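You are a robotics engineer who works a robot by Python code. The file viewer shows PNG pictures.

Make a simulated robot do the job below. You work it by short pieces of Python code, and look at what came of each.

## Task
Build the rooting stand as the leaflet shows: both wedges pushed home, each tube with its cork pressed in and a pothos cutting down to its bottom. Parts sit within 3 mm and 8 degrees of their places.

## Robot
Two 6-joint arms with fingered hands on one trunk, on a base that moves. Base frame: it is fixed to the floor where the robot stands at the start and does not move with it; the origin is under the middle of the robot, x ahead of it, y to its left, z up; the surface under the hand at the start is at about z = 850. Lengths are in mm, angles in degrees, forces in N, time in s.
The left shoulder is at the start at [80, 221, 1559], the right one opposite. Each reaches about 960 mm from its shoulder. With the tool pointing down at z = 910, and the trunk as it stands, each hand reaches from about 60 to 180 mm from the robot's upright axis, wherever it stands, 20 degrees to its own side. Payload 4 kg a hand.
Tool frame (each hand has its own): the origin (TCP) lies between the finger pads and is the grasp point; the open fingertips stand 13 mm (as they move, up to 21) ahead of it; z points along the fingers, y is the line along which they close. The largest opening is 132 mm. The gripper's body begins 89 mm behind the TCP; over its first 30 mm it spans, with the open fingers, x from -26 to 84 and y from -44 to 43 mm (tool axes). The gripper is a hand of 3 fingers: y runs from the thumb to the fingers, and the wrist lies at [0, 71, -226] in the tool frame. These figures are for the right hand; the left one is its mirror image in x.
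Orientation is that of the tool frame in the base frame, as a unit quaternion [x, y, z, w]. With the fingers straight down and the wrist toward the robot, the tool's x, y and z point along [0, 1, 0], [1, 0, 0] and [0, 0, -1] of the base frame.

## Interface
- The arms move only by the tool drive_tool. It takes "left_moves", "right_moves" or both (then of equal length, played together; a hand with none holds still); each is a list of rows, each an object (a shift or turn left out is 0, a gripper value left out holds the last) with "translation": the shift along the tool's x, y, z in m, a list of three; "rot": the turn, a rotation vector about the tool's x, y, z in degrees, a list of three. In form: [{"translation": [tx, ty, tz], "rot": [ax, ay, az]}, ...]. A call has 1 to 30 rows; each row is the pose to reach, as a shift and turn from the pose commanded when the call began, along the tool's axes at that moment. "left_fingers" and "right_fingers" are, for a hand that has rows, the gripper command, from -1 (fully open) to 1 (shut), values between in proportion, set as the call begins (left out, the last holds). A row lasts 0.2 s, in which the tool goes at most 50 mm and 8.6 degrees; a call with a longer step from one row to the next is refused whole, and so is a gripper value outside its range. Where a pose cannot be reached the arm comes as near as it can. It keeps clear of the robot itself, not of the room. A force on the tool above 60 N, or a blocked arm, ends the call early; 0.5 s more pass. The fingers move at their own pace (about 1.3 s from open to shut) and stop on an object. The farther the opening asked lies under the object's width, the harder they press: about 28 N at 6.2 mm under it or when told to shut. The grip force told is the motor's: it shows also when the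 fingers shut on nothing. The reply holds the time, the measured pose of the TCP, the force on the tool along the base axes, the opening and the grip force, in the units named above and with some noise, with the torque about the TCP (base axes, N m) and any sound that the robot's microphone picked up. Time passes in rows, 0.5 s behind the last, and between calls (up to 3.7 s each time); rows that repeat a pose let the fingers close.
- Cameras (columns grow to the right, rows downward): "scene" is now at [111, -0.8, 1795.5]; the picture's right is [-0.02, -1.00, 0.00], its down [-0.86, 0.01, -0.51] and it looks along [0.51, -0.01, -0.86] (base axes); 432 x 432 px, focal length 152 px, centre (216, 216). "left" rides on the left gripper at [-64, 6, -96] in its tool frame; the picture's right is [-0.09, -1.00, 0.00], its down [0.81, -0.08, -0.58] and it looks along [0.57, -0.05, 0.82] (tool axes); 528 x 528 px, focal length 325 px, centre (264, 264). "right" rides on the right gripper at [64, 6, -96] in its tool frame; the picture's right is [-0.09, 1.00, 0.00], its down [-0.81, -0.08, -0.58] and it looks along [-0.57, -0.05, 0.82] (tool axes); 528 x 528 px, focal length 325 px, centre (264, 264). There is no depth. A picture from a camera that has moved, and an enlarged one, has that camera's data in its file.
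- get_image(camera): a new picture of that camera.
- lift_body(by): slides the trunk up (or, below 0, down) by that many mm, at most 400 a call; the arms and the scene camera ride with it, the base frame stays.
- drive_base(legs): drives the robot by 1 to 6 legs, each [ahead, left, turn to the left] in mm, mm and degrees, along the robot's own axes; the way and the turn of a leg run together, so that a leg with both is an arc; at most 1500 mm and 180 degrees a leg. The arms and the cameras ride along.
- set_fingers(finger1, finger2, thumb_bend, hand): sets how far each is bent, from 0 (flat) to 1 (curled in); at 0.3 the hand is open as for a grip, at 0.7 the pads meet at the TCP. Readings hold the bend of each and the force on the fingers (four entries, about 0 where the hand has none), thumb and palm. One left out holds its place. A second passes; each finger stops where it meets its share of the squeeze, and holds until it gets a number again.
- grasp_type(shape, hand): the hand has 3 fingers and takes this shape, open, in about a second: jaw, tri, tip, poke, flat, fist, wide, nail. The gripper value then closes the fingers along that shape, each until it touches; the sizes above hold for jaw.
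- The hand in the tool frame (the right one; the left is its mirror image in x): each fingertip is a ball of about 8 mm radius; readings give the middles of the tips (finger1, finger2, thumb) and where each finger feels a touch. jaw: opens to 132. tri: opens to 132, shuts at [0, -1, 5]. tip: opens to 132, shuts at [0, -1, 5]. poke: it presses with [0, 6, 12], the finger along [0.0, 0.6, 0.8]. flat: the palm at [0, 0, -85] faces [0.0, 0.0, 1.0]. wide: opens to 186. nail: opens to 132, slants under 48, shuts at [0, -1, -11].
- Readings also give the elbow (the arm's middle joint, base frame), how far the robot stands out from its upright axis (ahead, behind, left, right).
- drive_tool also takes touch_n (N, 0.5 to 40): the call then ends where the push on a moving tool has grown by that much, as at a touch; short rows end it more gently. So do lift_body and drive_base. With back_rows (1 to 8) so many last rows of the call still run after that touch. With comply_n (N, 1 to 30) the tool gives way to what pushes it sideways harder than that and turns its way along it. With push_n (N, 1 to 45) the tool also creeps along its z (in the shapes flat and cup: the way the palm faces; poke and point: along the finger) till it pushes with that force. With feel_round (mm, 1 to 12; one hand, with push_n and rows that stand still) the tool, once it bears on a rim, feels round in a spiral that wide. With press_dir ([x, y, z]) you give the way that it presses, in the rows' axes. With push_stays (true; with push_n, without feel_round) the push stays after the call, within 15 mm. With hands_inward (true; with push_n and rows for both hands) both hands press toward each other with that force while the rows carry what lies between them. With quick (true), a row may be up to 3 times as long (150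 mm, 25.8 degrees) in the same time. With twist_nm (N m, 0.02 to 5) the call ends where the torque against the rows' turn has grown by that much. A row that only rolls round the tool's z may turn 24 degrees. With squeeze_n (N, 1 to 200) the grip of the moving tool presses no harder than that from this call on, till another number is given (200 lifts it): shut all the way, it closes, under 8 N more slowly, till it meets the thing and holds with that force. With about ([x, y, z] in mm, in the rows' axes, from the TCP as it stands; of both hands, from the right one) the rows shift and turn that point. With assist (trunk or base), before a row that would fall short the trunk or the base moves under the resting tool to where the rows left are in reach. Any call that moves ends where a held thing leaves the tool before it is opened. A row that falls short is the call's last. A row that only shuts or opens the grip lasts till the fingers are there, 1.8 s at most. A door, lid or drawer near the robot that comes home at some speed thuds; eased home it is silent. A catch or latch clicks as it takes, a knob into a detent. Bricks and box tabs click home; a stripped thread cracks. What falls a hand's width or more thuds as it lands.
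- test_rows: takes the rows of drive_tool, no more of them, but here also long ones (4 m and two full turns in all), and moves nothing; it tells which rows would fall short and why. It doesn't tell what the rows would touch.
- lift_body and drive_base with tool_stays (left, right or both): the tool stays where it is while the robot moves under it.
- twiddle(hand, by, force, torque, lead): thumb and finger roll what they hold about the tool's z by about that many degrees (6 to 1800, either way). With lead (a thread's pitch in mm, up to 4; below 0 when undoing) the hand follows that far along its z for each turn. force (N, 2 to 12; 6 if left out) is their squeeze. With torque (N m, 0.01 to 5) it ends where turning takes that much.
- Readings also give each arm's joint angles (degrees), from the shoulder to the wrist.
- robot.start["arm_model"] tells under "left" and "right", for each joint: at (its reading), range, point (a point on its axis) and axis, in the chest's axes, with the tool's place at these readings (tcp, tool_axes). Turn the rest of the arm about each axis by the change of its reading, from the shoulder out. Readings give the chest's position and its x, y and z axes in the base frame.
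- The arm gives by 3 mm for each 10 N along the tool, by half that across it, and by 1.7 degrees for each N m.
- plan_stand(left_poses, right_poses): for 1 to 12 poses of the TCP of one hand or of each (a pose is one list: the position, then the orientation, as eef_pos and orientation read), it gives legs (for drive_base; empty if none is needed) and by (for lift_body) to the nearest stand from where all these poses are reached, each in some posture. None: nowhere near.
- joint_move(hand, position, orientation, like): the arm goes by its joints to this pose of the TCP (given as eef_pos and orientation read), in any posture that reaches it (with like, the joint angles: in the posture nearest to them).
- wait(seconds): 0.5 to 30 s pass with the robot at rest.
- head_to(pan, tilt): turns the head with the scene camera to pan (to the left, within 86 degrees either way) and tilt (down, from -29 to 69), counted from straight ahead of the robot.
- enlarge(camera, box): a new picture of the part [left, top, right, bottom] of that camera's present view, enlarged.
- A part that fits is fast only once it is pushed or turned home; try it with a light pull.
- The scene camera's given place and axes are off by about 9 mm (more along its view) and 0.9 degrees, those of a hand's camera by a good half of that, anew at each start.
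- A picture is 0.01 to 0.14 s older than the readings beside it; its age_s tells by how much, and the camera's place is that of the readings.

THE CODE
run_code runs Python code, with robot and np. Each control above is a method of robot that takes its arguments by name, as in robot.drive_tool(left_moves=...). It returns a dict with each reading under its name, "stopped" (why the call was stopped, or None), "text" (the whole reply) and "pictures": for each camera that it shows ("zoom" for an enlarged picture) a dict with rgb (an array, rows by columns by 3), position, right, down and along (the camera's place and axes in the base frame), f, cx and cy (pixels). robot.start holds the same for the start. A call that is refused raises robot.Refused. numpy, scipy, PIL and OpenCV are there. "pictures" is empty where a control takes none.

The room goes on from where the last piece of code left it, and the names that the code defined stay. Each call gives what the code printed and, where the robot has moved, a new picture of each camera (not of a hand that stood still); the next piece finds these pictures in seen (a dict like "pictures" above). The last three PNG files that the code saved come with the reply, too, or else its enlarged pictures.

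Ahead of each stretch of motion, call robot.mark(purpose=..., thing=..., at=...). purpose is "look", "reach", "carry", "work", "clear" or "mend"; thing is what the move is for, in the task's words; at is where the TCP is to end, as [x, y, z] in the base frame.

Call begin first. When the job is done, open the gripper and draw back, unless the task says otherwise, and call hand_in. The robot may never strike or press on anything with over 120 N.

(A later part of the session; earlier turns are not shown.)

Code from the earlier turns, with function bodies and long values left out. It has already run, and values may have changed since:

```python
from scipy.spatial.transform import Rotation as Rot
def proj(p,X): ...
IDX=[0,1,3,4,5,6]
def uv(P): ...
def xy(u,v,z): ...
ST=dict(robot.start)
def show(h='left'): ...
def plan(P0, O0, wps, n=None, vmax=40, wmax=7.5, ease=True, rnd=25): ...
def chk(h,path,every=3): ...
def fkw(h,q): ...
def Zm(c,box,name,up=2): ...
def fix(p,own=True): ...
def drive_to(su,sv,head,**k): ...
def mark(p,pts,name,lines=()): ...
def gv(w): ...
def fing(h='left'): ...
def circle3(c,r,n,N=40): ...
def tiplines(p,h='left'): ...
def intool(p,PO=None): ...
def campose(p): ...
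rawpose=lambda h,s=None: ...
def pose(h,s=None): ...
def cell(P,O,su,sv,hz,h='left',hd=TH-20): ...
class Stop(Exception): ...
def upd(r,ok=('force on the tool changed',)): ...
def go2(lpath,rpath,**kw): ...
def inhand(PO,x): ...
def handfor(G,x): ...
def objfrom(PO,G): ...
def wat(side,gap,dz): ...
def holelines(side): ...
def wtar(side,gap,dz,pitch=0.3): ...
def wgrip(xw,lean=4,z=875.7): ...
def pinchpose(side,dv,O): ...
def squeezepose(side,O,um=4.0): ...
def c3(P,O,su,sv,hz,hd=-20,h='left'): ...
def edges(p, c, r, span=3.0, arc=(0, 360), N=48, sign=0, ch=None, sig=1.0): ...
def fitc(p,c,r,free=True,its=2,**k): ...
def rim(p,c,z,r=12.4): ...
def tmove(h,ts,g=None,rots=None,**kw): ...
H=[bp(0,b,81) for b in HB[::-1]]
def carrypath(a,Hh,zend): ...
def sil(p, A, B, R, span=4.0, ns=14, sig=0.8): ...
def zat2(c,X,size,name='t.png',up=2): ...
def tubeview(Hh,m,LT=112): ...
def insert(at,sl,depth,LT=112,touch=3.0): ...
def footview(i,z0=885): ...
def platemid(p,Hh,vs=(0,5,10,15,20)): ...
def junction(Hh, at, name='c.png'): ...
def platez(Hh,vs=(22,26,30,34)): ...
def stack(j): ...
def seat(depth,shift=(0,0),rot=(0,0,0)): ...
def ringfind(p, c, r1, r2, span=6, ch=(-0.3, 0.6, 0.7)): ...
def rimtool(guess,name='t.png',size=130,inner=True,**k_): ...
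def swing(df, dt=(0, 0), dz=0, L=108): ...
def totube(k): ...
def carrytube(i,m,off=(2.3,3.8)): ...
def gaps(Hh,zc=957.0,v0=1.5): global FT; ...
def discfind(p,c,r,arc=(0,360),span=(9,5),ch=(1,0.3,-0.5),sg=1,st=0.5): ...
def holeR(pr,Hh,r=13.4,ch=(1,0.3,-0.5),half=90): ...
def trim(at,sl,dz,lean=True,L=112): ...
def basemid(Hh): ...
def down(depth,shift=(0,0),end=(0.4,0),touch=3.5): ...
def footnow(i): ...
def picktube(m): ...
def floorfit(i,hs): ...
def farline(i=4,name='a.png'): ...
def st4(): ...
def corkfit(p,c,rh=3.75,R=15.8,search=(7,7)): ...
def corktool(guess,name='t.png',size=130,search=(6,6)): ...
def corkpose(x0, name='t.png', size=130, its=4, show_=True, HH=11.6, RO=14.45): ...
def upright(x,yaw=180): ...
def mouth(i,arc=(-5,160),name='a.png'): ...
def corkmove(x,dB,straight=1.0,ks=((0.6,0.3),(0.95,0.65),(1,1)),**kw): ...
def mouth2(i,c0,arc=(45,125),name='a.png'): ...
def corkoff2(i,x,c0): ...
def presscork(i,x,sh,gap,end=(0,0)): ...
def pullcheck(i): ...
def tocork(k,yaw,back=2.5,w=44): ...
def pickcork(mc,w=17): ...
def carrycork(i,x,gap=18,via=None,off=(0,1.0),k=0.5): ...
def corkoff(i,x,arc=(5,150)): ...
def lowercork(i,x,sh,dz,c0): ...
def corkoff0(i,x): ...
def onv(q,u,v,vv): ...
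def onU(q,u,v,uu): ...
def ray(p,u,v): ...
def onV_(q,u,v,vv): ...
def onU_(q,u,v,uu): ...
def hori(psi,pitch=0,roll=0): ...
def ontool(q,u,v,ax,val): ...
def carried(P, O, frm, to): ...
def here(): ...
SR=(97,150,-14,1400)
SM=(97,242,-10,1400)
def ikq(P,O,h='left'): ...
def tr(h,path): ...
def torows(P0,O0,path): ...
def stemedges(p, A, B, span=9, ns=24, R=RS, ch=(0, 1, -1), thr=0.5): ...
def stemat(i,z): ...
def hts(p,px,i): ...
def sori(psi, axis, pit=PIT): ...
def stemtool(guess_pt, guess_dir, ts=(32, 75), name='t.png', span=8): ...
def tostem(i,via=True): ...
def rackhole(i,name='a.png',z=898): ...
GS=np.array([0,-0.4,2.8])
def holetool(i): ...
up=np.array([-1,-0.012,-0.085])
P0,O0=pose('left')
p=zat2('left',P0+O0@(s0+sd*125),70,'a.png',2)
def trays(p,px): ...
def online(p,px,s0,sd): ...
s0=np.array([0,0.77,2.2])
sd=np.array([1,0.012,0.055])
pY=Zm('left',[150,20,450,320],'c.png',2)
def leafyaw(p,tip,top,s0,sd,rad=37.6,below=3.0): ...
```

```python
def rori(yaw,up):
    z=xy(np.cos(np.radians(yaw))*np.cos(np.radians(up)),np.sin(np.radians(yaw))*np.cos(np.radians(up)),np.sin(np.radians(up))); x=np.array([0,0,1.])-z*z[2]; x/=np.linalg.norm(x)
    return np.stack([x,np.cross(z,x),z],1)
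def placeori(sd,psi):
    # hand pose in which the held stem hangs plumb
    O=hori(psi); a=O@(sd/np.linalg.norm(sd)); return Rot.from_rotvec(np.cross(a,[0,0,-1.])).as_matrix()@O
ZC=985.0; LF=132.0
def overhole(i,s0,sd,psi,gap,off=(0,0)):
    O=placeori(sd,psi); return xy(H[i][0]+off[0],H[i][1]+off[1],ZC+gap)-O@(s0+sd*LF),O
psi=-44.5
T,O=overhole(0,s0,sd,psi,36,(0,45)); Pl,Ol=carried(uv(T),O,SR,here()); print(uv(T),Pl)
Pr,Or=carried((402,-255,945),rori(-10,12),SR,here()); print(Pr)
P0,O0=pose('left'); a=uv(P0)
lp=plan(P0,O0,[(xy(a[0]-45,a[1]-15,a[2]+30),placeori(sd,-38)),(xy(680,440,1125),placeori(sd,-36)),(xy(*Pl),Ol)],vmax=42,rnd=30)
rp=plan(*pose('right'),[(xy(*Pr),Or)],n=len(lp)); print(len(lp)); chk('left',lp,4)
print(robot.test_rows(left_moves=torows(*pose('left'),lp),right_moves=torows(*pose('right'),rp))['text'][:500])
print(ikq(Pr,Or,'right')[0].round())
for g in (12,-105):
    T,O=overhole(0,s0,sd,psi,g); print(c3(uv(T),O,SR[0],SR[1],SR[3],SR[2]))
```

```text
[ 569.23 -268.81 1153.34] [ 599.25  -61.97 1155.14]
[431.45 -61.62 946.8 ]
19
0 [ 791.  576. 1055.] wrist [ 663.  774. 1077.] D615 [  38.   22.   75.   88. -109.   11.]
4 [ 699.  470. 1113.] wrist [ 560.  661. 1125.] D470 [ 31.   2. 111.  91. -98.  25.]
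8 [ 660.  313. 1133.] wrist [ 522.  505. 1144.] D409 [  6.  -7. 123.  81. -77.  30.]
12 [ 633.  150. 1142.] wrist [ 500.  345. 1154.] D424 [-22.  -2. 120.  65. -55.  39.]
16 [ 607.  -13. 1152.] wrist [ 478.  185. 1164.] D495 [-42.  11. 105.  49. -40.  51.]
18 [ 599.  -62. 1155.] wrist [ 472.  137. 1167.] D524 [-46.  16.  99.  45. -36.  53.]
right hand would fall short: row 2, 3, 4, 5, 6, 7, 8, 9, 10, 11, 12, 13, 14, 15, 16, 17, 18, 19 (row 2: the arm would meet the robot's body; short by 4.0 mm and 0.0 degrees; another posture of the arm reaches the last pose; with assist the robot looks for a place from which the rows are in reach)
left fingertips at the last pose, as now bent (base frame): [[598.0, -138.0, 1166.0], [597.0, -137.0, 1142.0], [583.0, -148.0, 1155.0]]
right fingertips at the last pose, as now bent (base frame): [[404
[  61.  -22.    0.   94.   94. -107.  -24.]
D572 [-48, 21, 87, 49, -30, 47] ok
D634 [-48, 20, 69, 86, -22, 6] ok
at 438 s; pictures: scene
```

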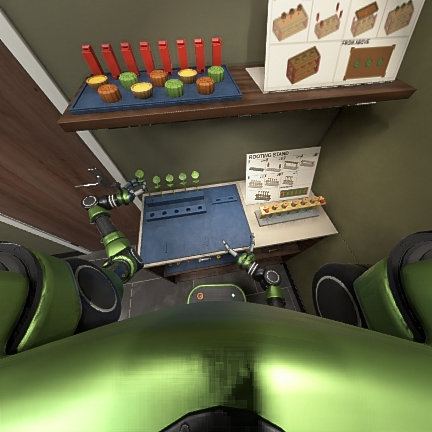

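```python
P0r,O0r=pose('right'); ar=uv(P0r)
for P,yw,upp in [((430,-300,935),-10,10),((445,-310,930),-10,10),((440,-335,930),-12,10),((455,-290,930),-8,10)]:
    Pr,Or=carried(P,rori(yw,upp),SR,here())
    for fw in (0,25,45):
        rp=plan(P0r,O0r,[(xy(ar[0]+fw+15,ar[1]-25,ar[2]+5),rori(0,-5)),(xy(Pr[0]+fw,(ar[1]+Pr[1])/2,925),rori(-3,3)),(xy(*Pr),Or)],n=19)
        t=tr('right',rp); print(P,fw,Pr.round(),ikq(Pr,Or,'right')[0].round(),t[:150])
        if t.startswith('every'): break
```

```text
(430, -300, 935) 0 [ 463. -104.  937.] [  58.  -15.    0.   88.   94. -104.  -22.] right hand would fall short: row 3, 4, 5, 6, 7, 8, 9, 10, 11, 12, 13, 14, 15, 16, 17, 18, 19 (row 3: the arm would meet the robot's body; short by 12.
(430, -300, 935) 25 [ 463. -104.  937.] [  58.  -15.    0.   88.   94. -104.  -22.] right hand would fall short: row 4, 5, 6, 7, 8, 9, 10, 11, 12, 13, 14, 15, 16, 17, 18, 19 (row 4: the arm would meet the robot's body; short by 4.0 mm
(430, -300, 935) 45 [ 463. -104.  937.] [  58.  -15.    0.   88.   94. -104.  -22.] right hand would fall short: row 6, 7, 8, 9, 10, 11, 12, 13, 14, 15, 16, 17, 18, 19 (row 6: the arm would meet the robot's body; short by 8.0 mm and 1
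(445, -310, 930) 0 [ 479. -113.  932.] [  55.  -12.    0.   85.   94. -102.  -22.] right hand would fall short: row 3, 4, 5, 6, 7, 8, 9, 10, 11, 12, 13, 14, 15, 16, 17, 18, 19 (row 3: the arm would meet the robot's body; short by 13.
(445, -310, 930) 25 [ 479. -113.  932.] [  55.  -12.    0.   85.   94. -102.  -22.] right hand would fall short: row 4, 5, 6, 7, 8, 9, 10, 11, 12, 13, 14, 15, 16, 17, 18, 19 (row 4: the arm would meet the robot's body; short by 4.0 mm
(445, -310, 930) 45 [ 479. -113.  932.] [  55.  -12.    0.   85.   94. -102.  -22.] right hand would fall short: row 6, 7, 8, 9, 10, 11, 12, 13, 14, 15, 16, 17, 18, 19 (row 6: the arm would meet the robot's body; short by 8.0 mm and 1
(440, -335, 930) 0 [ 476. -138.  932.] [  58.  -10.    0.   83.   94. -102.  -22.] right hand would fall short: row 3, 4, 5, 6, 7, 8, 9, 10, 11, 12, 13, 14, 15, 16, 17, 18, 19 (row 3: the arm would meet the robot's body; short by 16.
(440, -335, 930) 25 [ 476. -138.  932.] [  58.  -10.    0.   83.   94. -102.  -22.] right hand would fall short: row 4, 5, 6, 7, 8, 9, 10, 11, 12, 13, 14, 15, 16, 17, 18, 19 (row 4: the arm would meet the robot's body; short by 9.0 mm
(440, -335, 930) 45 [ 476. -138.  932.] [  58.  -10.    0.   83.   94. -102.  -22.] right hand would fall short: row 6, 7, 8, 9, 10, 11, 12, 13, 14, 15, 16, 17, 18, 19 (row 6: the arm would meet the robot's body; short by 15.0 mm and 
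(455, -290, 930) 0 [487. -92. 932.] [  52.  -13.    0.   86.   95. -101.  -23.] right hand would fall short: row 3, 4, 5, 6, 7, 8, 9, 10, 11, 12, 13, 14, 15, 16, 17, 18, 19 (row 3: the arm would meet the robot's body; short by 11.
(455, -290, 930) 25 [487. -92. 932.] [  52.  -13.    0.   86.   95. -101.  -23.] right hand would fall short: row 5, 6, 7, 8, 9, 10, 11, 12, 13, 14, 15, 16, 17, 18, 19 (row 5: the arm would meet the robot's body; short by 15.0 mm a
(455, -290, 930) 45 [487. -92. 932.] [  52.  -13.    0.   86.   95. -101.  -23.] right hand would fall short: row 7, 8, 9, 10, 11, 12, 13, 14, 15, 16, 17, 18, 19 (row 7: the arm would meet the robot's body; short by 14.0 mm and 1.0
at 438 s; pictures: scene
```

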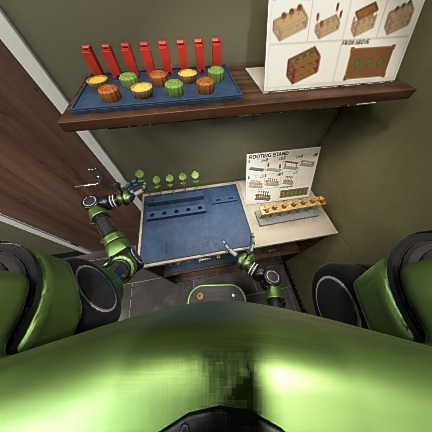

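```python
qr=np.array(ST['right_joint angles'],float)
def rpose(q): return fkw('right',np.array(q,float))
base=[rpose([4,-20,0,100,93,-55,-15]),rpose([4,10,0,80,93,-55,-15])]
for j1 in (15,25,35,45,55,65):
    path=base+[rpose([j1,10,0,80,93,-50-j1*0.9,-15])]+[rpose([j1,j2,0,76-j2*0.95,93,-50-j1*0.9,-15]) for j2 in range(5,-45,-5)]
    t=tr('right',path); import re
    mm_=re.search(r'row (\d+)',t); print(j1,'first bad j2',None if not mm_ else 5-5*(int(mm_.group(1))-4),t[t.find('('):][:70])
```

```text
15 first bad j2 -25 (row 10: the arm would meet the robot's body; short by 8.0 mm and 0.0 
25 first bad j2 -25 (row 10: the arm would meet the robot's body; short by 16.0 mm and 0.0
35 first bad j2 -25 (row 10: the arm would meet the robot's body; short by 16.0 mm and 0.0
45 first bad j2 -25 (row 10: the arm would meet the robot's body; short by 17.0 mm and 0.0
55 first bad j2 -30 (row 11: the arm would meet the robot's body; short by 33.0 mm and 0.0
65 first bad j2 -40 (row 13: the arm would meet the robot's body; short by 13.0 mm and 0.0
at 438 s; pictures: scene
```

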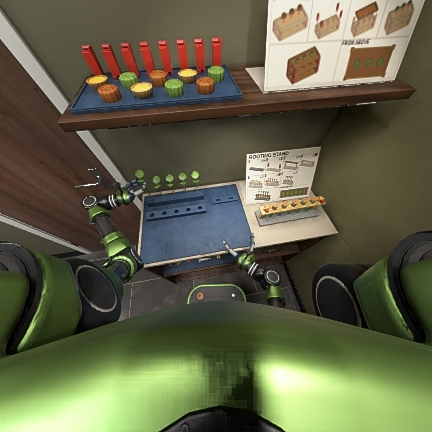

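```python
hs=here(); sh=uv(np.array(ST['chest position']))+Rot.from_euler('z',hs[2],degrees=True).apply([74,-220,0]); print(sh)
def viawrist(az,r,z,yaw,upp):
    O=rori(yaw,upp); W=xy(sh[0]+r*np.cos(np.radians(az)),sh[1]+r*np.sin(np.radians(az)),z); return W-O@np.array([0,70.7,-225.6]),O
Pr,Or=carried((425,-295,945),rori(-10,12),SR,here())
for r_ in (150,165,180):
    wps=[viawrist(-13,r_,855,0,17),viawrist(-40,r_+12,855,-3,17),viawrist(-60,r_+45,870,-5,15),(xy(*Pr),Or)]
    rp=plan(P0r,O0r,wps,n=19,rnd=10); t=tr('right',rp); print(r_,[uv(w[0]).round().tolist() for w in wps],[ikq(uv(w[0]),w[1],'right')[0][IDX].round().tolist() for w in wps],t[:150])
    if t.startswith('every'): break
print(robot.test_rows(left_moves=torows(*pose('left'),lp),right_moves=torows(*pose('right'),rp))['text'][:300])
```

```text
[ 133.54   87.77 1401.8 ]
150 [[495.0, 125.0, 921.0], [477.0, 43.0, 921.0], [454.0, -30.0, 928.0], [458.0, -100.0, 947.0]] [[3.0, -27.0, 88.0, 121.0, -67.0, -50.0], [30.0, -25.0, 88.0, 107.0, -86.0, -41.0], [50.0, -22.0, 89.0, 98.0, -100.0, -32.0], [58.0, -16.0, 89.0, 95.0, -105.0, -22.0]] right hand would fall short: row 10, 11, 12, 13, 14, 15, 16, 17, 18, 19 (row 10: the arm would meet the robot's body; short by 24.0 mm and 1.0 degrees
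165 [[510.0, 121.0, 921.0], [488.0, 33.0, 921.0], [462.0, -43.0, 928.0], [458.0, -100.0, 947.0]] [[3.0, -25.0, 87.0, 120.0, -66.0, -49.0], [30.0, -23.0, 86.0, 107.0, -86.0, -40.0], [50.0, -20.0, 87.0, 98.0, -100.0, -31.0], [58.0, -16.0, 89.0, 95.0, -105.0, -22.0]] right hand would fall short: row 10, 11, 12, 13, 14, 15, 16, 17, 18, 19 (row 10: the arm would meet the robot's body; short by 17.0 mm and 1.0 degrees
180 [[525.0, 118.0, 921.0], [500.0, 24.0, 921.0], [469.0, -56.0, 928.0], [458.0, -100.0, 947.0]] [[3.0, -23.0, 86.0, 120.0, -66.0, -49.0], [30.0, -21.0, 85.0, 107.0, -85.0, -39.0], [50.0, -18.0, 86.0, 98.0, -100.0, -31.0], [58.0, -16.0, 89.0, 95.0, -105.0, -22.0]] right hand would fall short: row 10, 11, 12, 13, 14, 15, 16, 17, 18, 19 (row 10: the arm would meet the robot's body; short by 10.0 mm and 0.0 degrees
right hand would fall short: row 10, 11, 12, 13, 14, 15, 16, 17, 18, 19 (row 10: the arm would meet the robot's body; short by 10.0 mm and 0.0 degrees; another posture of the arm reaches the last pose; with assist the robot looks for a place from which the rows are in reach)
left fingertips at the l
at 438 s; pictures: scene
```

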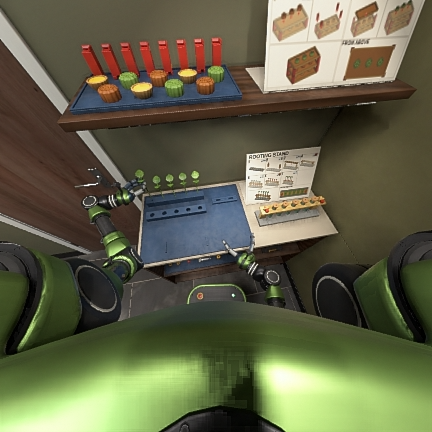

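```python
print(here())
print(pose('left'), pose('right'))
```

```text
(np.float64(94.9557500557231), np.float64(317.61142223061665), -9.399999999999999, 1401.8)
(array([ 871.46,  470.22, 1046.8 ]), array([[-0.1 ,  0.74,  0.67],
       [ 0.07,  0.67, -0.73],
       [-0.99, -0.03, -0.12]])) (array([465.31,  77.93, 914.06]), array([[ 0.17, -0.11,  0.98],
       [-0.01, -0.99, -0.11],
       [ 0.98,  0.01, -0.17]]))
at 438 s; pictures: none, as the robot has not moved
```

```python
print(sh)
print(ST.keys())
print([ (uv(p).round(0)) for p,o in lp])
```

```text
[ 133.54   87.77 1401.8 ]
dict_keys(['stopped', 'text', 'time', 'left_eef_pos', 'left_orientation', 'left_wrist_force', 'left_moment', 'left_finger_gap', 'left_gripper_force', 'left_shape', 'left_bend', 'left_finger forces', 'left_fingertips', 'left_joint angles', 'left_elbow', 'right_eef_pos', 'right_orientation', 'right_wrist_force', 'right_moment', 'right_finger_gap', 'right_gripper_force', 'right_shape', 'right_bend', 'right_finger forces', 'right_fingertips', 'right_joint angles', 'right_elbow', 'trunk travel left (down, up)', 'robot x, y, heading', 'stands out', 'chest position', 'chest axes', 'head pan, tilt', 'pictures', 'arm_model', "left joints allow a turn about the tool's z of", "right joints allow a turn about the tool's z of", 'left_mean force', 'left_touch', 'right_mean force', 'stopped in row 10 (left hand)', 'stopped in row 15 (left hand)', 'heard', 'stopped in row 9 (left hand)', 'stopped in row 5 (left hand)', 'stopped in row 8 (left hand)', 'stopped in row 4 (left hand)', 'stopped in row 6 (left hand)', 'stopped in row 2 (left hand)', 'stopped in row 3 (left hand)'])
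[array([ 791.,  576., 1055.]), array([ 765.,  564., 1072.]), array([ 740.,  537., 1088.]), array([ 719.,  503., 1101.]), array([ 699.,  470., 1113.]), array([ 682.,  435., 1124.]), array([ 673.,  395., 1128.]), array([ 666.,  354., 1130.]), array([ 660.,  313., 1133.]), array([ 653.,  273., 1135.]), array([ 647.,  232., 1138.]), array([ 640.,  191., 1140.]), array([ 633.,  150., 1142.]), array([ 627.,  109., 1145.]), array([ 620.,   69., 1147.]), array([ 614.,   28., 1150.]), array([ 607.,  -13., 1152.]), array([ 602.,  -48., 1154.]), array([ 599.,  -62., 1155.])]
at 438 s; pictures: none, as the robot has not moved
```

```python
from PIL import Image
for c in ['scene','left','right']:
    r=robot.get_image(camera=c); p=r['pictures'][c]
    Image.fromarray(p['rgb']).resize((800,800),Image.LANCZOS).save(c+'_now.png')
```

```text
at 438 s; pictures: scene_now.png, left_now.png, right_now.png
```

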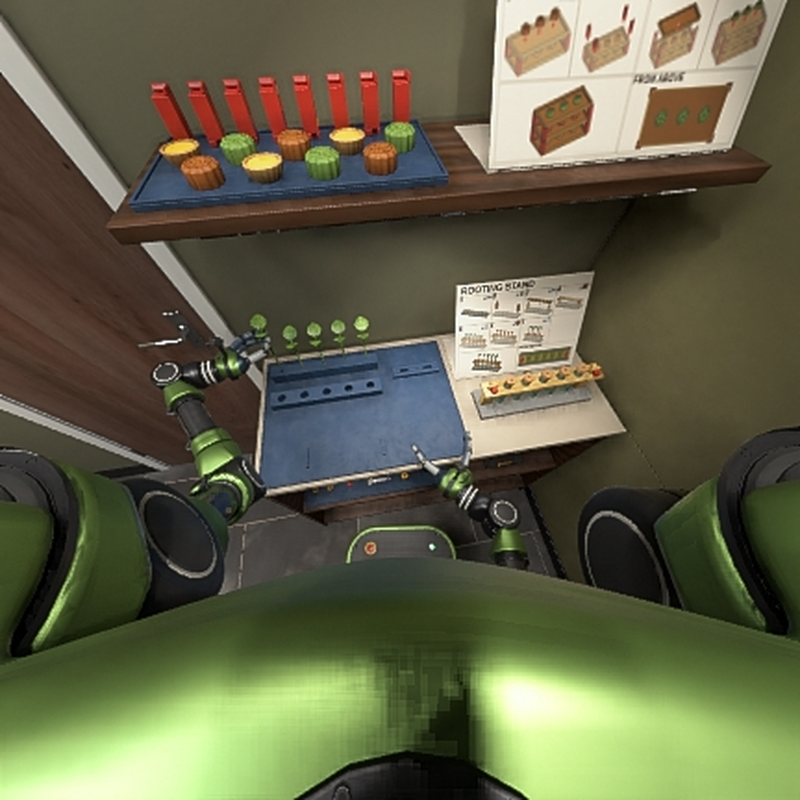

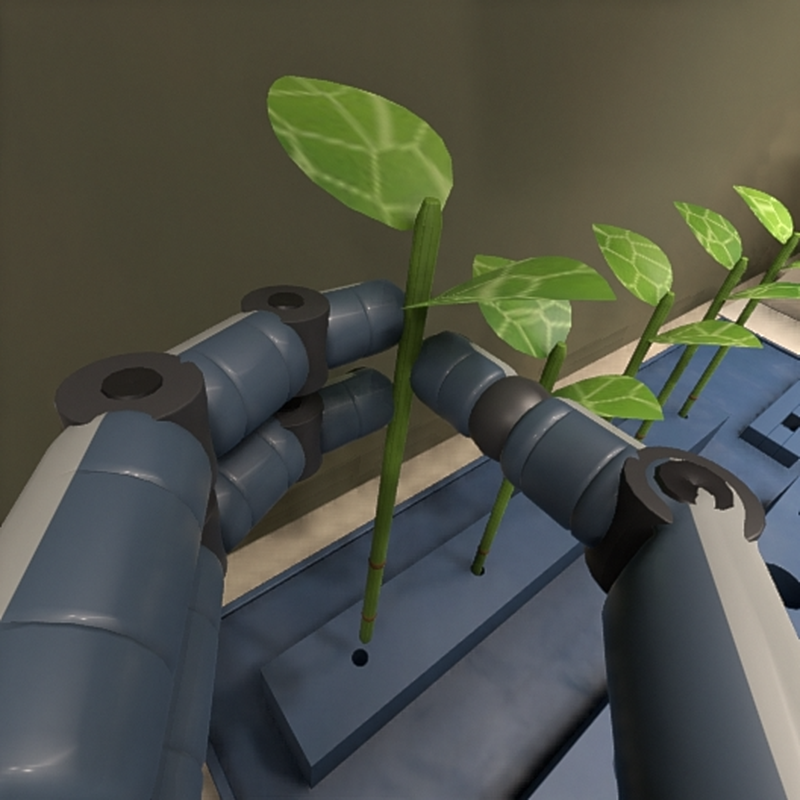

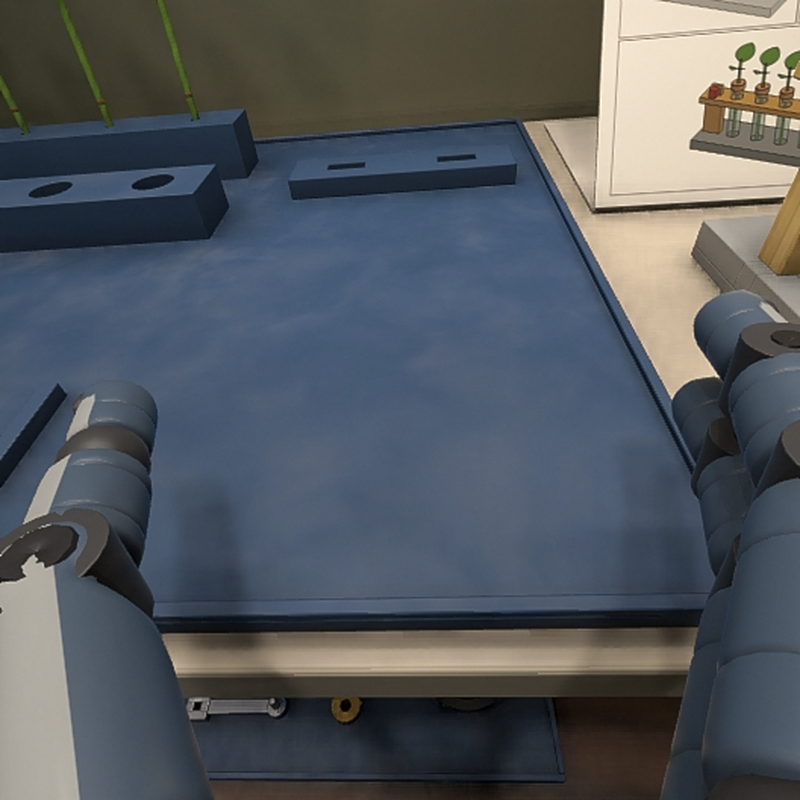

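```python
P0,O0=pose('right'); W=uv(P0+O0@np.array([0,70.7,-225.6])); print('wrist',W)
frm=here()
for yaw,upp,dz,du in [(-20,12,-75,0),(-20,10,-65,0),(-20,12,-80,-10)]:
    O=rori(yaw,upp); T=xy(*(W+[du,0,dz]))-O@np.array([0,70.7,-225.6])
    rp=plan(P0,O0,[(T,O)],n=19)
    print(uv(T).round(),tr('right',rp)); 
    for S in (SR,SM):
        Pt,Ot=carried(uv(T),O,frm,S); tips=[uv(xy(*Pt)+Ot@np.array(t,float)).round() for t in [(0,-84,13),(-12,82,13),(64,6,-96)]]
        print(Pt.round(),tips)
chk('right',rp,6)
print(s0,sd,LF)
```

```text
wrist [230.2   63.81 953.64]
[462.  55. 926.] every row is in reach
[ 442. -141.  924.] [array([488., -70., 926.]), array([ 421., -222.,  915.]), array([ 342., -102.,  966.])]
[461. -25. 924.] [array([502.,  49., 926.]), array([ 446., -107.,  915.]), array([359.,   7., 966.])]
[463.  54. 928.] every row is in reach
[ 443. -142.  926.] [array([489., -71., 928.]), array([ 422., -223.,  916.]), array([ 344., -104.,  972.])]
[462. -25. 926.] [array([504.,  49., 928.]), array([ 448., -107.,  916.]), array([361.,   6., 972.])]
[452.  55. 921.] every row is in reach
[ 432. -141.  919.] [array([478., -70., 921.]), array([ 411., -221.,  910.]), array([ 332., -101.,  961.])]
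[451. -25. 919.] [array([492.,  50., 921.]), array([ 436., -107.,  910.]), array([349.,   8., 961.])]
0 [451. 136. 914.] wrist [229.  64. 952.] D461 [  4. -41. 113.  94. -54. -11.]
6 [451. 108. 916.] wrist [219.  64. 926.] D484 [  6. -40. 108. 106. -51. -27.]
12 [452.  80. 919.] wrist [217.  64. 898.] D511 [  6. -39. 102. 120. -50. -44.]
18 [452.  55. 921.] wrist [220.  64. 874.] D536 [  5. -36.  96. 133. -52. -58.]
[0.   0.77 2.2 ] [1.   0.01 0.06] 132.0
at 438 s; pictures: scene
```

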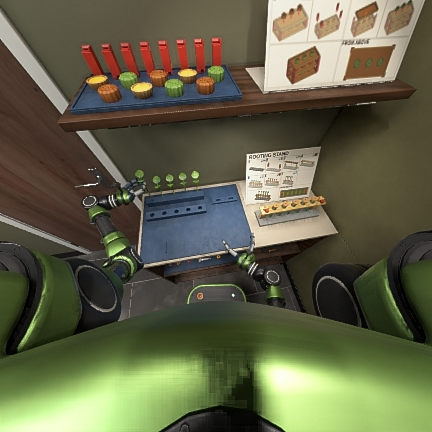

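```python
P0,O0=pose('right'); O=rori(-20,12); T=xy(*(W+[-10,0,-80]))-O@np.array([0,70.7,-225.6])
rp=plan(P0,O0,[(T,O)],n=len(lp))
Th,Oh=overhole(0,s0,sd,-44.5,12)
robot.mark(purpose='carry',thing='pothos cutting',at=Th.tolist())
go2(lp,rp)
drive_to(*SR[:3])
show('left'); show('right'); print(here())
```

```text
t=443.0 stop=None left uvz=[ 601.95  -62.81 1156.83] F=[-1.02  0.87 -0.6 ] M=[-0.04 -0.01  0.02] gap=1.6 grip=6.9 q=[-46.2, 16.3, 0.0, 99.7, 43.6, -36.6, 54.1] z=[ 0.77 -0.64 -0.05] y=[ 0.64  0.77 -0.01]
t=443.0 stop=None right uvz=[450.57  53.39 922.18] F=[-0.46  0.44  0.2 ] M=[0.01 0.03 0.  ] gap=131.7 grip=0.1 q=[4.9, -37.1, 0.0, 97.3, 133.5, -51.5, -58.3] z=[ 0.92 -0.34  0.21] y=[-0.34 -0.94  0.  ]
base [ 95.36 146.     0.  ] -13.899999999999999 None
t=445.0 stop=None left uvz=[ 572.55 -267.95 1156.93] F=[-0.21 -0.73  0.3 ] M=[-0.01  0.01  0.02] gap=1.2 grip=6.9 q=[-46.2, 16.3, 0.0, 99.7, 43.8, -36.4, 54.1] z=[ 0.72 -0.7  -0.05] y=[ 0.7   0.72 -0.01]
t=445.0 stop=None right uvz=[ 431.98 -139.6   922.75] F=[-0.02 -0.61  0.3 ] M=[ 0.03 -0.01  0.  ] gap=131.7 grip=0.2 q=[4.8, -37.0, 0.0, 97.2, 133.7, -51.4, -58.5] z=[ 0.89 -0.4   0.21] y=[-0.41 -0.91 -0.  ]
(np.float64(95.35952102135202), np.float64(145.99593059595298), -13.899999999999999, 1400.7)
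at 445 s; pictures: scene, right, left
```

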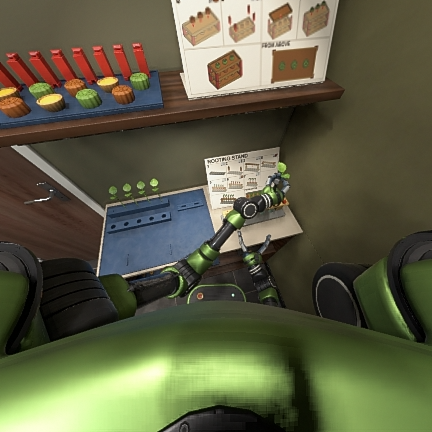

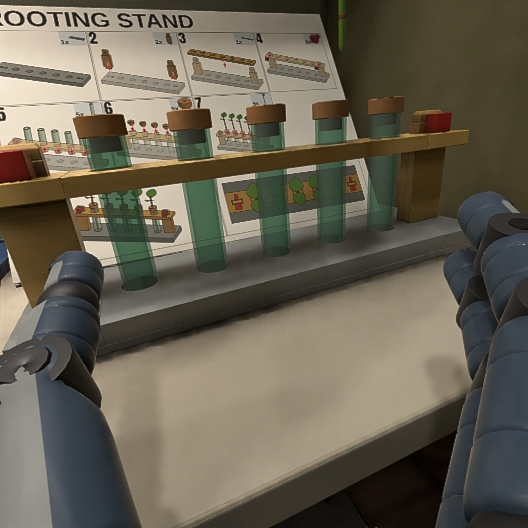

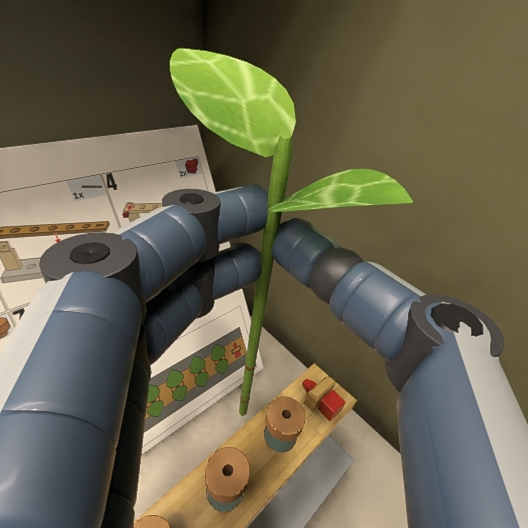

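```python
P0,O0=pose('left'); ft=P0+O0@(s0+sd*LF); print('foot guess',uv(ft))
pl=Zm('left',[215,360,325,470],'a.png',2)
pr=Zm('right',[315,25,425,135],'b.png',2)
c0=xy(H[0][0],H[0][1],ZC)
print(proj(fix(pl),np.array([ft,c0])),proj(fix(pr),np.array([ft,c0])),pl['rgb'].shape)
mark(pl,[ft,c0],'a.png'); mark(pr,[ft,c0],'b.png')
```

```text
foot guess [ 574.75 -268.91 1024.6 ]
[[256.47 621.79]
 [694.68 510.12]] [[233.97 209.27]
 [686.71 728.02]] (528, 528, 3)
at 445 s; pictures: a.png, b.png
```

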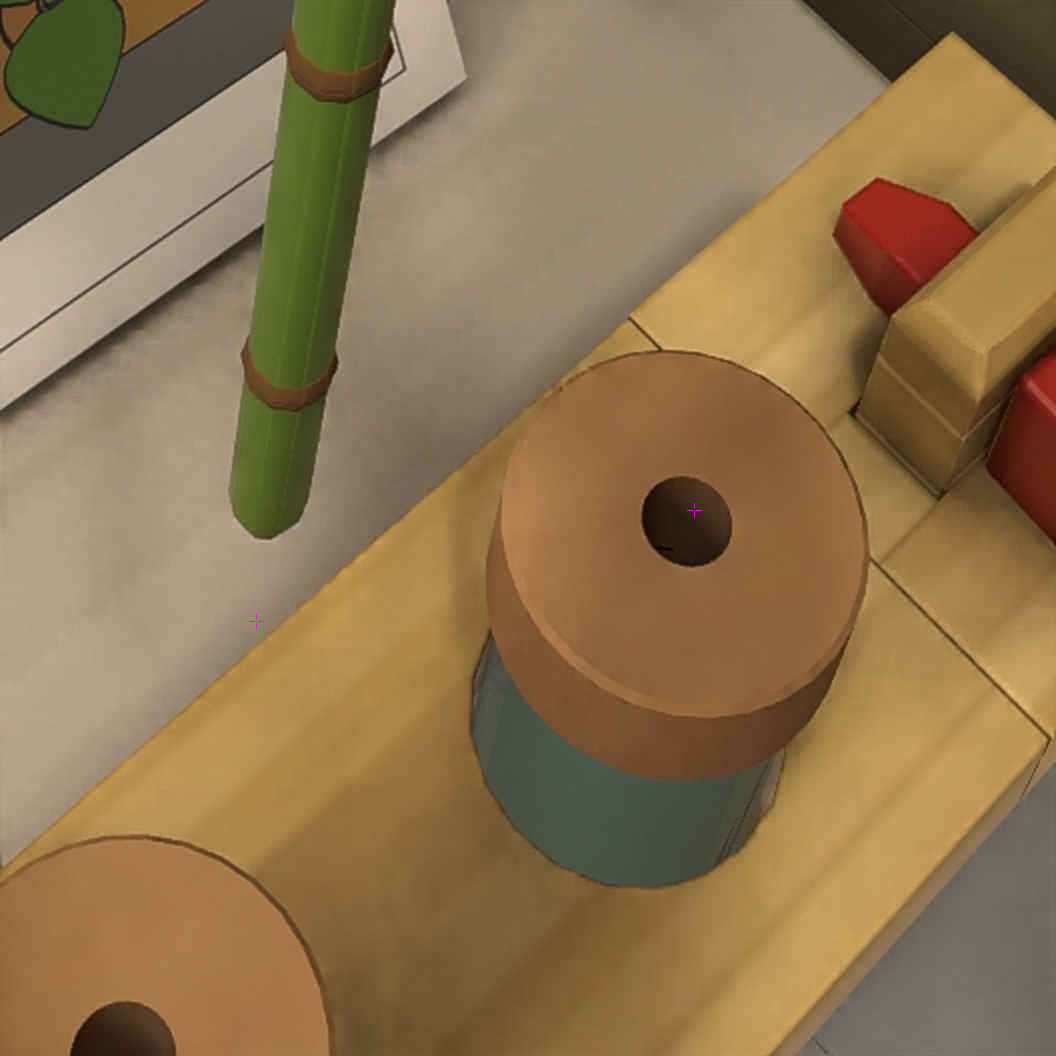

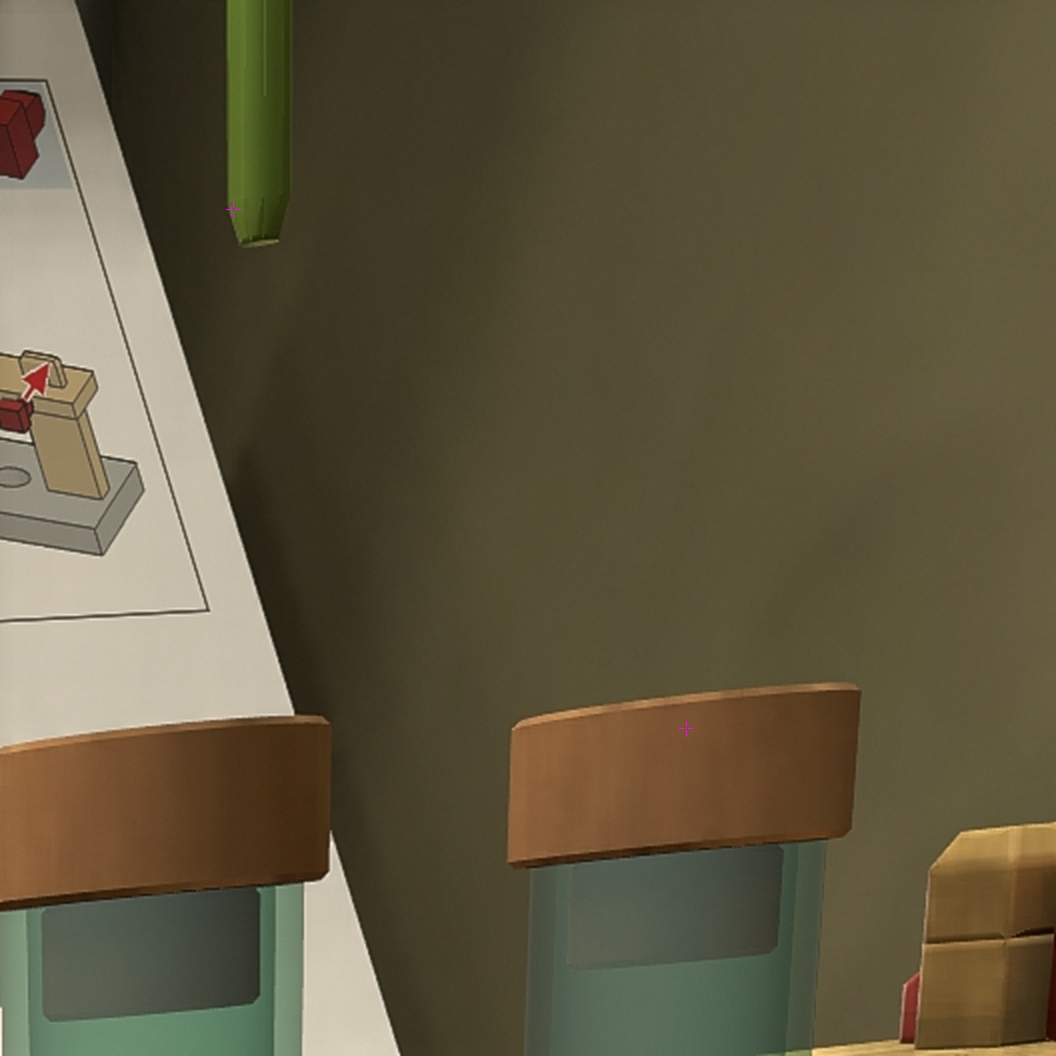

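```python
def tri2(r1,r2):
    (o1,d1),(o2,d2)=r1,r2; t=np.linalg.lstsq(np.stack([d1,-d2],1),o2-o1,rcond=None)[0]; return o1+d1*t[0],np.linalg.norm(o1+d1*t[0]-o2-d2*t[1])
def footrel(pl,pr,fl,hl,fr,cr,i,rt=1.55):
    # fl: near edge of the foot's tip in the left picture; hl: hole middle there; fr, cr: foot's tip and cork top's middle in the right picture
    ql,qr=fix(pl),fix(pr); P0,O0=pl['tcp']
    o,d=ray(ql,*hl); hole=o+d*(ZC-o[2])/d[2]
    o2,d2=ray(qr,*cr); w=(hole-o2)/np.linalg.norm(hole-o2); d2=d2/np.linalg.norm(d2); R_=Rot.from_rotvec(np.cross(d2,w)).as_matrix()
    o2,df=ray(qr,*fr); o,d=ray(ql,*fl); hz=O0[:,2]*[1,1,0]; hz/=np.linalg.norm(hz)
    F,e=tri2((o+hz*rt,d),(o2,R_@df))
    print('hole',uv(hole).round(2),'foot',uv(F).round(2),'miss',round(e,2),'right cam off',np.degrees(Rot.from_matrix(R_).magnitude()).round(2))
    print('hole-foot',uv(hole-F).round(2),'foot in tool',(O0.T@(F-P0)).round(2))
    return hole,F,O0.T@(F-P0)
hole,F,Ft=footrel(pl,pr,(264,539),(687,521),(259,242),(686,708),0)
print(corktool(O0.T@(hole-P0))[:3])
pz=Zm('left',[150,20,450,320],'c.png',2)
```

```text
hole [ 571.14 -313.7   985.  ] foot [ 580.38 -274.73 1022.  ] miss 0.06 right cam off 0.29
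hole-foot [ -9.24 -38.97 -37.  ] foot in tool [134.15   2.12  17.68]
(array([171.26, -32.05,  40.67]), array([ 571.34, -314.15,  984.09]), np.float64(0.01))
at 445 s; pictures: t.png, c.png
```

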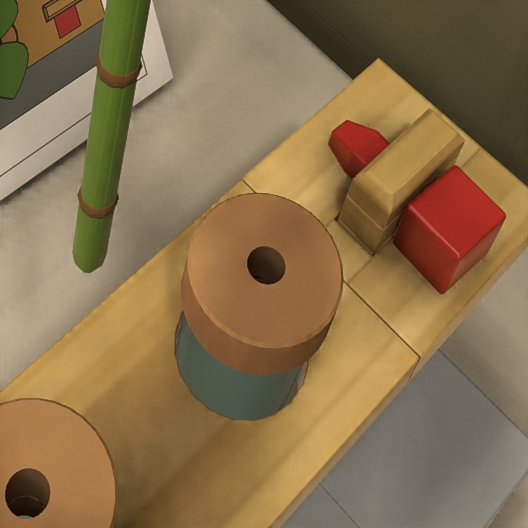

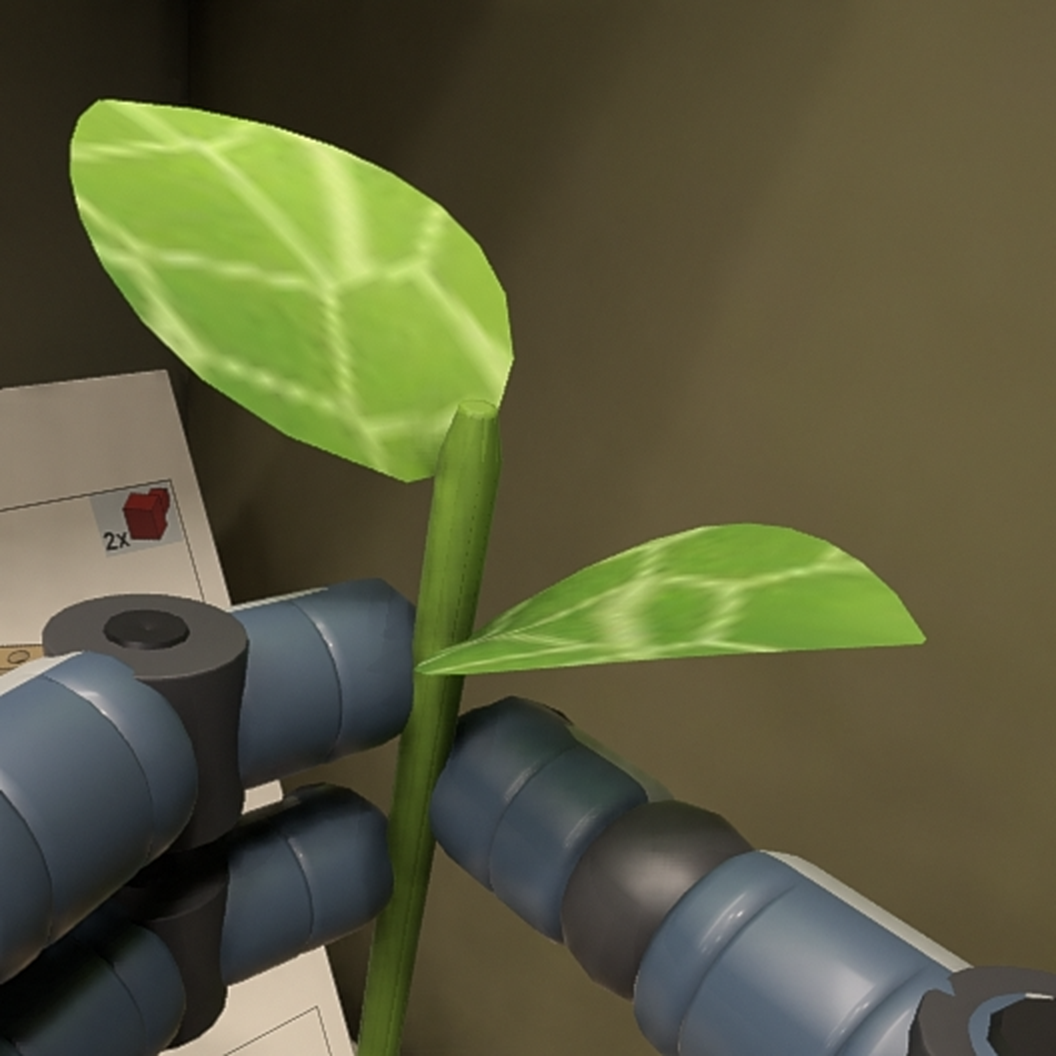

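```python
def stemline(Ft,pz,top,L=170.):
    o,d=trays(pz,top); s=np.arange(60,140,0.02); X=o+s[:,None]*d; j=np.abs(X[:,0]-(Ft[0]-L*0.994)).argmin()
    j=np.abs(np.linalg.norm(X-Ft,axis=1)-L).argmin(); Tp=X[j]; sd=(Ft-Tp)/(Ft-Tp)[0]; print('top',Tp.round(2),'s0',(Ft-sd*Ft[0]).round(2),'sd',sd.round(3)); return Ft-sd*Ft[0],sd
for L in (168,170,172): a,b=stemline(Ft,pz,(477,410),L)
s0n=np.array([0,0.77,2.2]); sdn=(Ft-s0n)/Ft[0]; print(sdn, online(pz,(477,410),s0n,sdn))
leafyaw(pz,(925,640),(477,410),s0n,sdn)
```

```text
top [-33.75  -1.05  12.97] s0 [ 0.   -0.41 13.92] sd [1.   0.02 0.03]
top [-35.42  -0.45   5.93] s0 [0.   0.09 8.39] sd [1.   0.01 0.07]
top [-36.9    0.08  -0.27] s0 [0.   0.52 3.6 ] sd [1.   0.01 0.1 ]
[1.   0.01 0.12] (np.float64(-37.337500571263924), np.float64(0.15318217867872325))
top -37.3 by radius [(np.float64(49.8), np.float64(2.1)), (np.float64(71.3), np.float64(8.6))] by height 52.8 37.3
at 445 s; pictures: none, as the robot has not moved
```

```python
P0,O0=pose('left'); top=P0+O0@(s0n+sdn*-37.3)
ps=zat2('scene',top,150,'s.png',2); print(proj(fix(ps),np.array([top])), ps['rgb'].shape)
print(ST['head pan, tilt'])
```

```text
[433.95 436.29] (864, 864, 3)
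[-0.9, 59.1]
at 445 s; pictures: s.png
```

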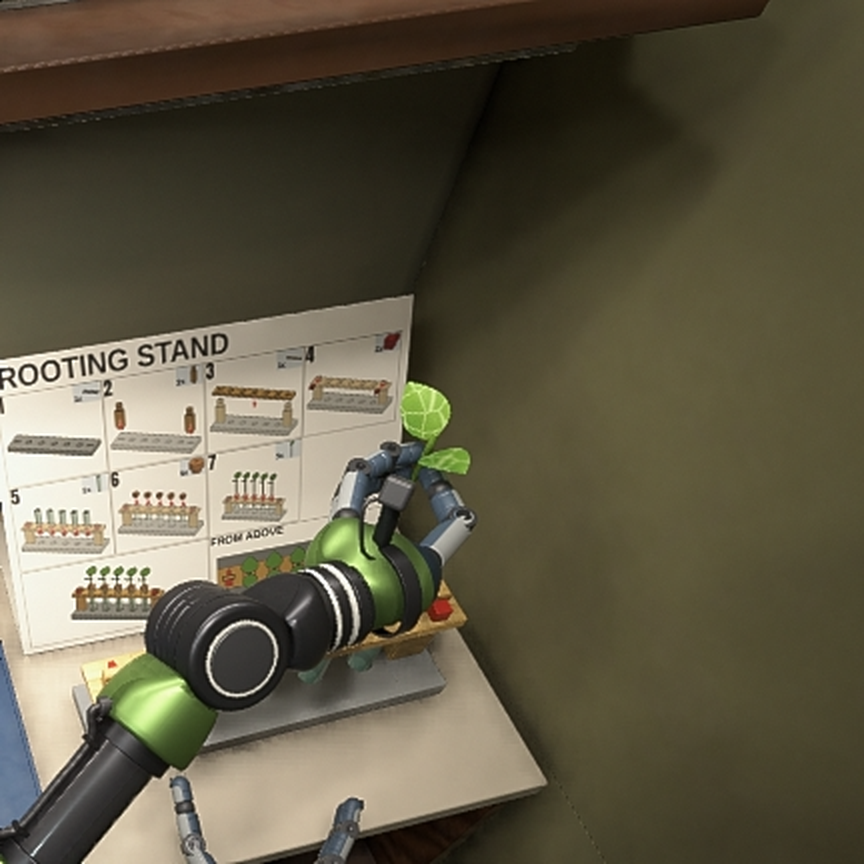

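```python
ps=zat2('scene',top,50,'s.png',2); print(proj(fix(ps),np.array([top])), ps['rgb'].shape)
pq=Zm('left',[130,310,270,450],'d.png',2)
pq2=Zm('right',[210,125,380,295],'e.png',2)
```

```text
[438.05 444.86] (864, 864, 3)
at 445 s; pictures: s.png, d.png, e.png
```

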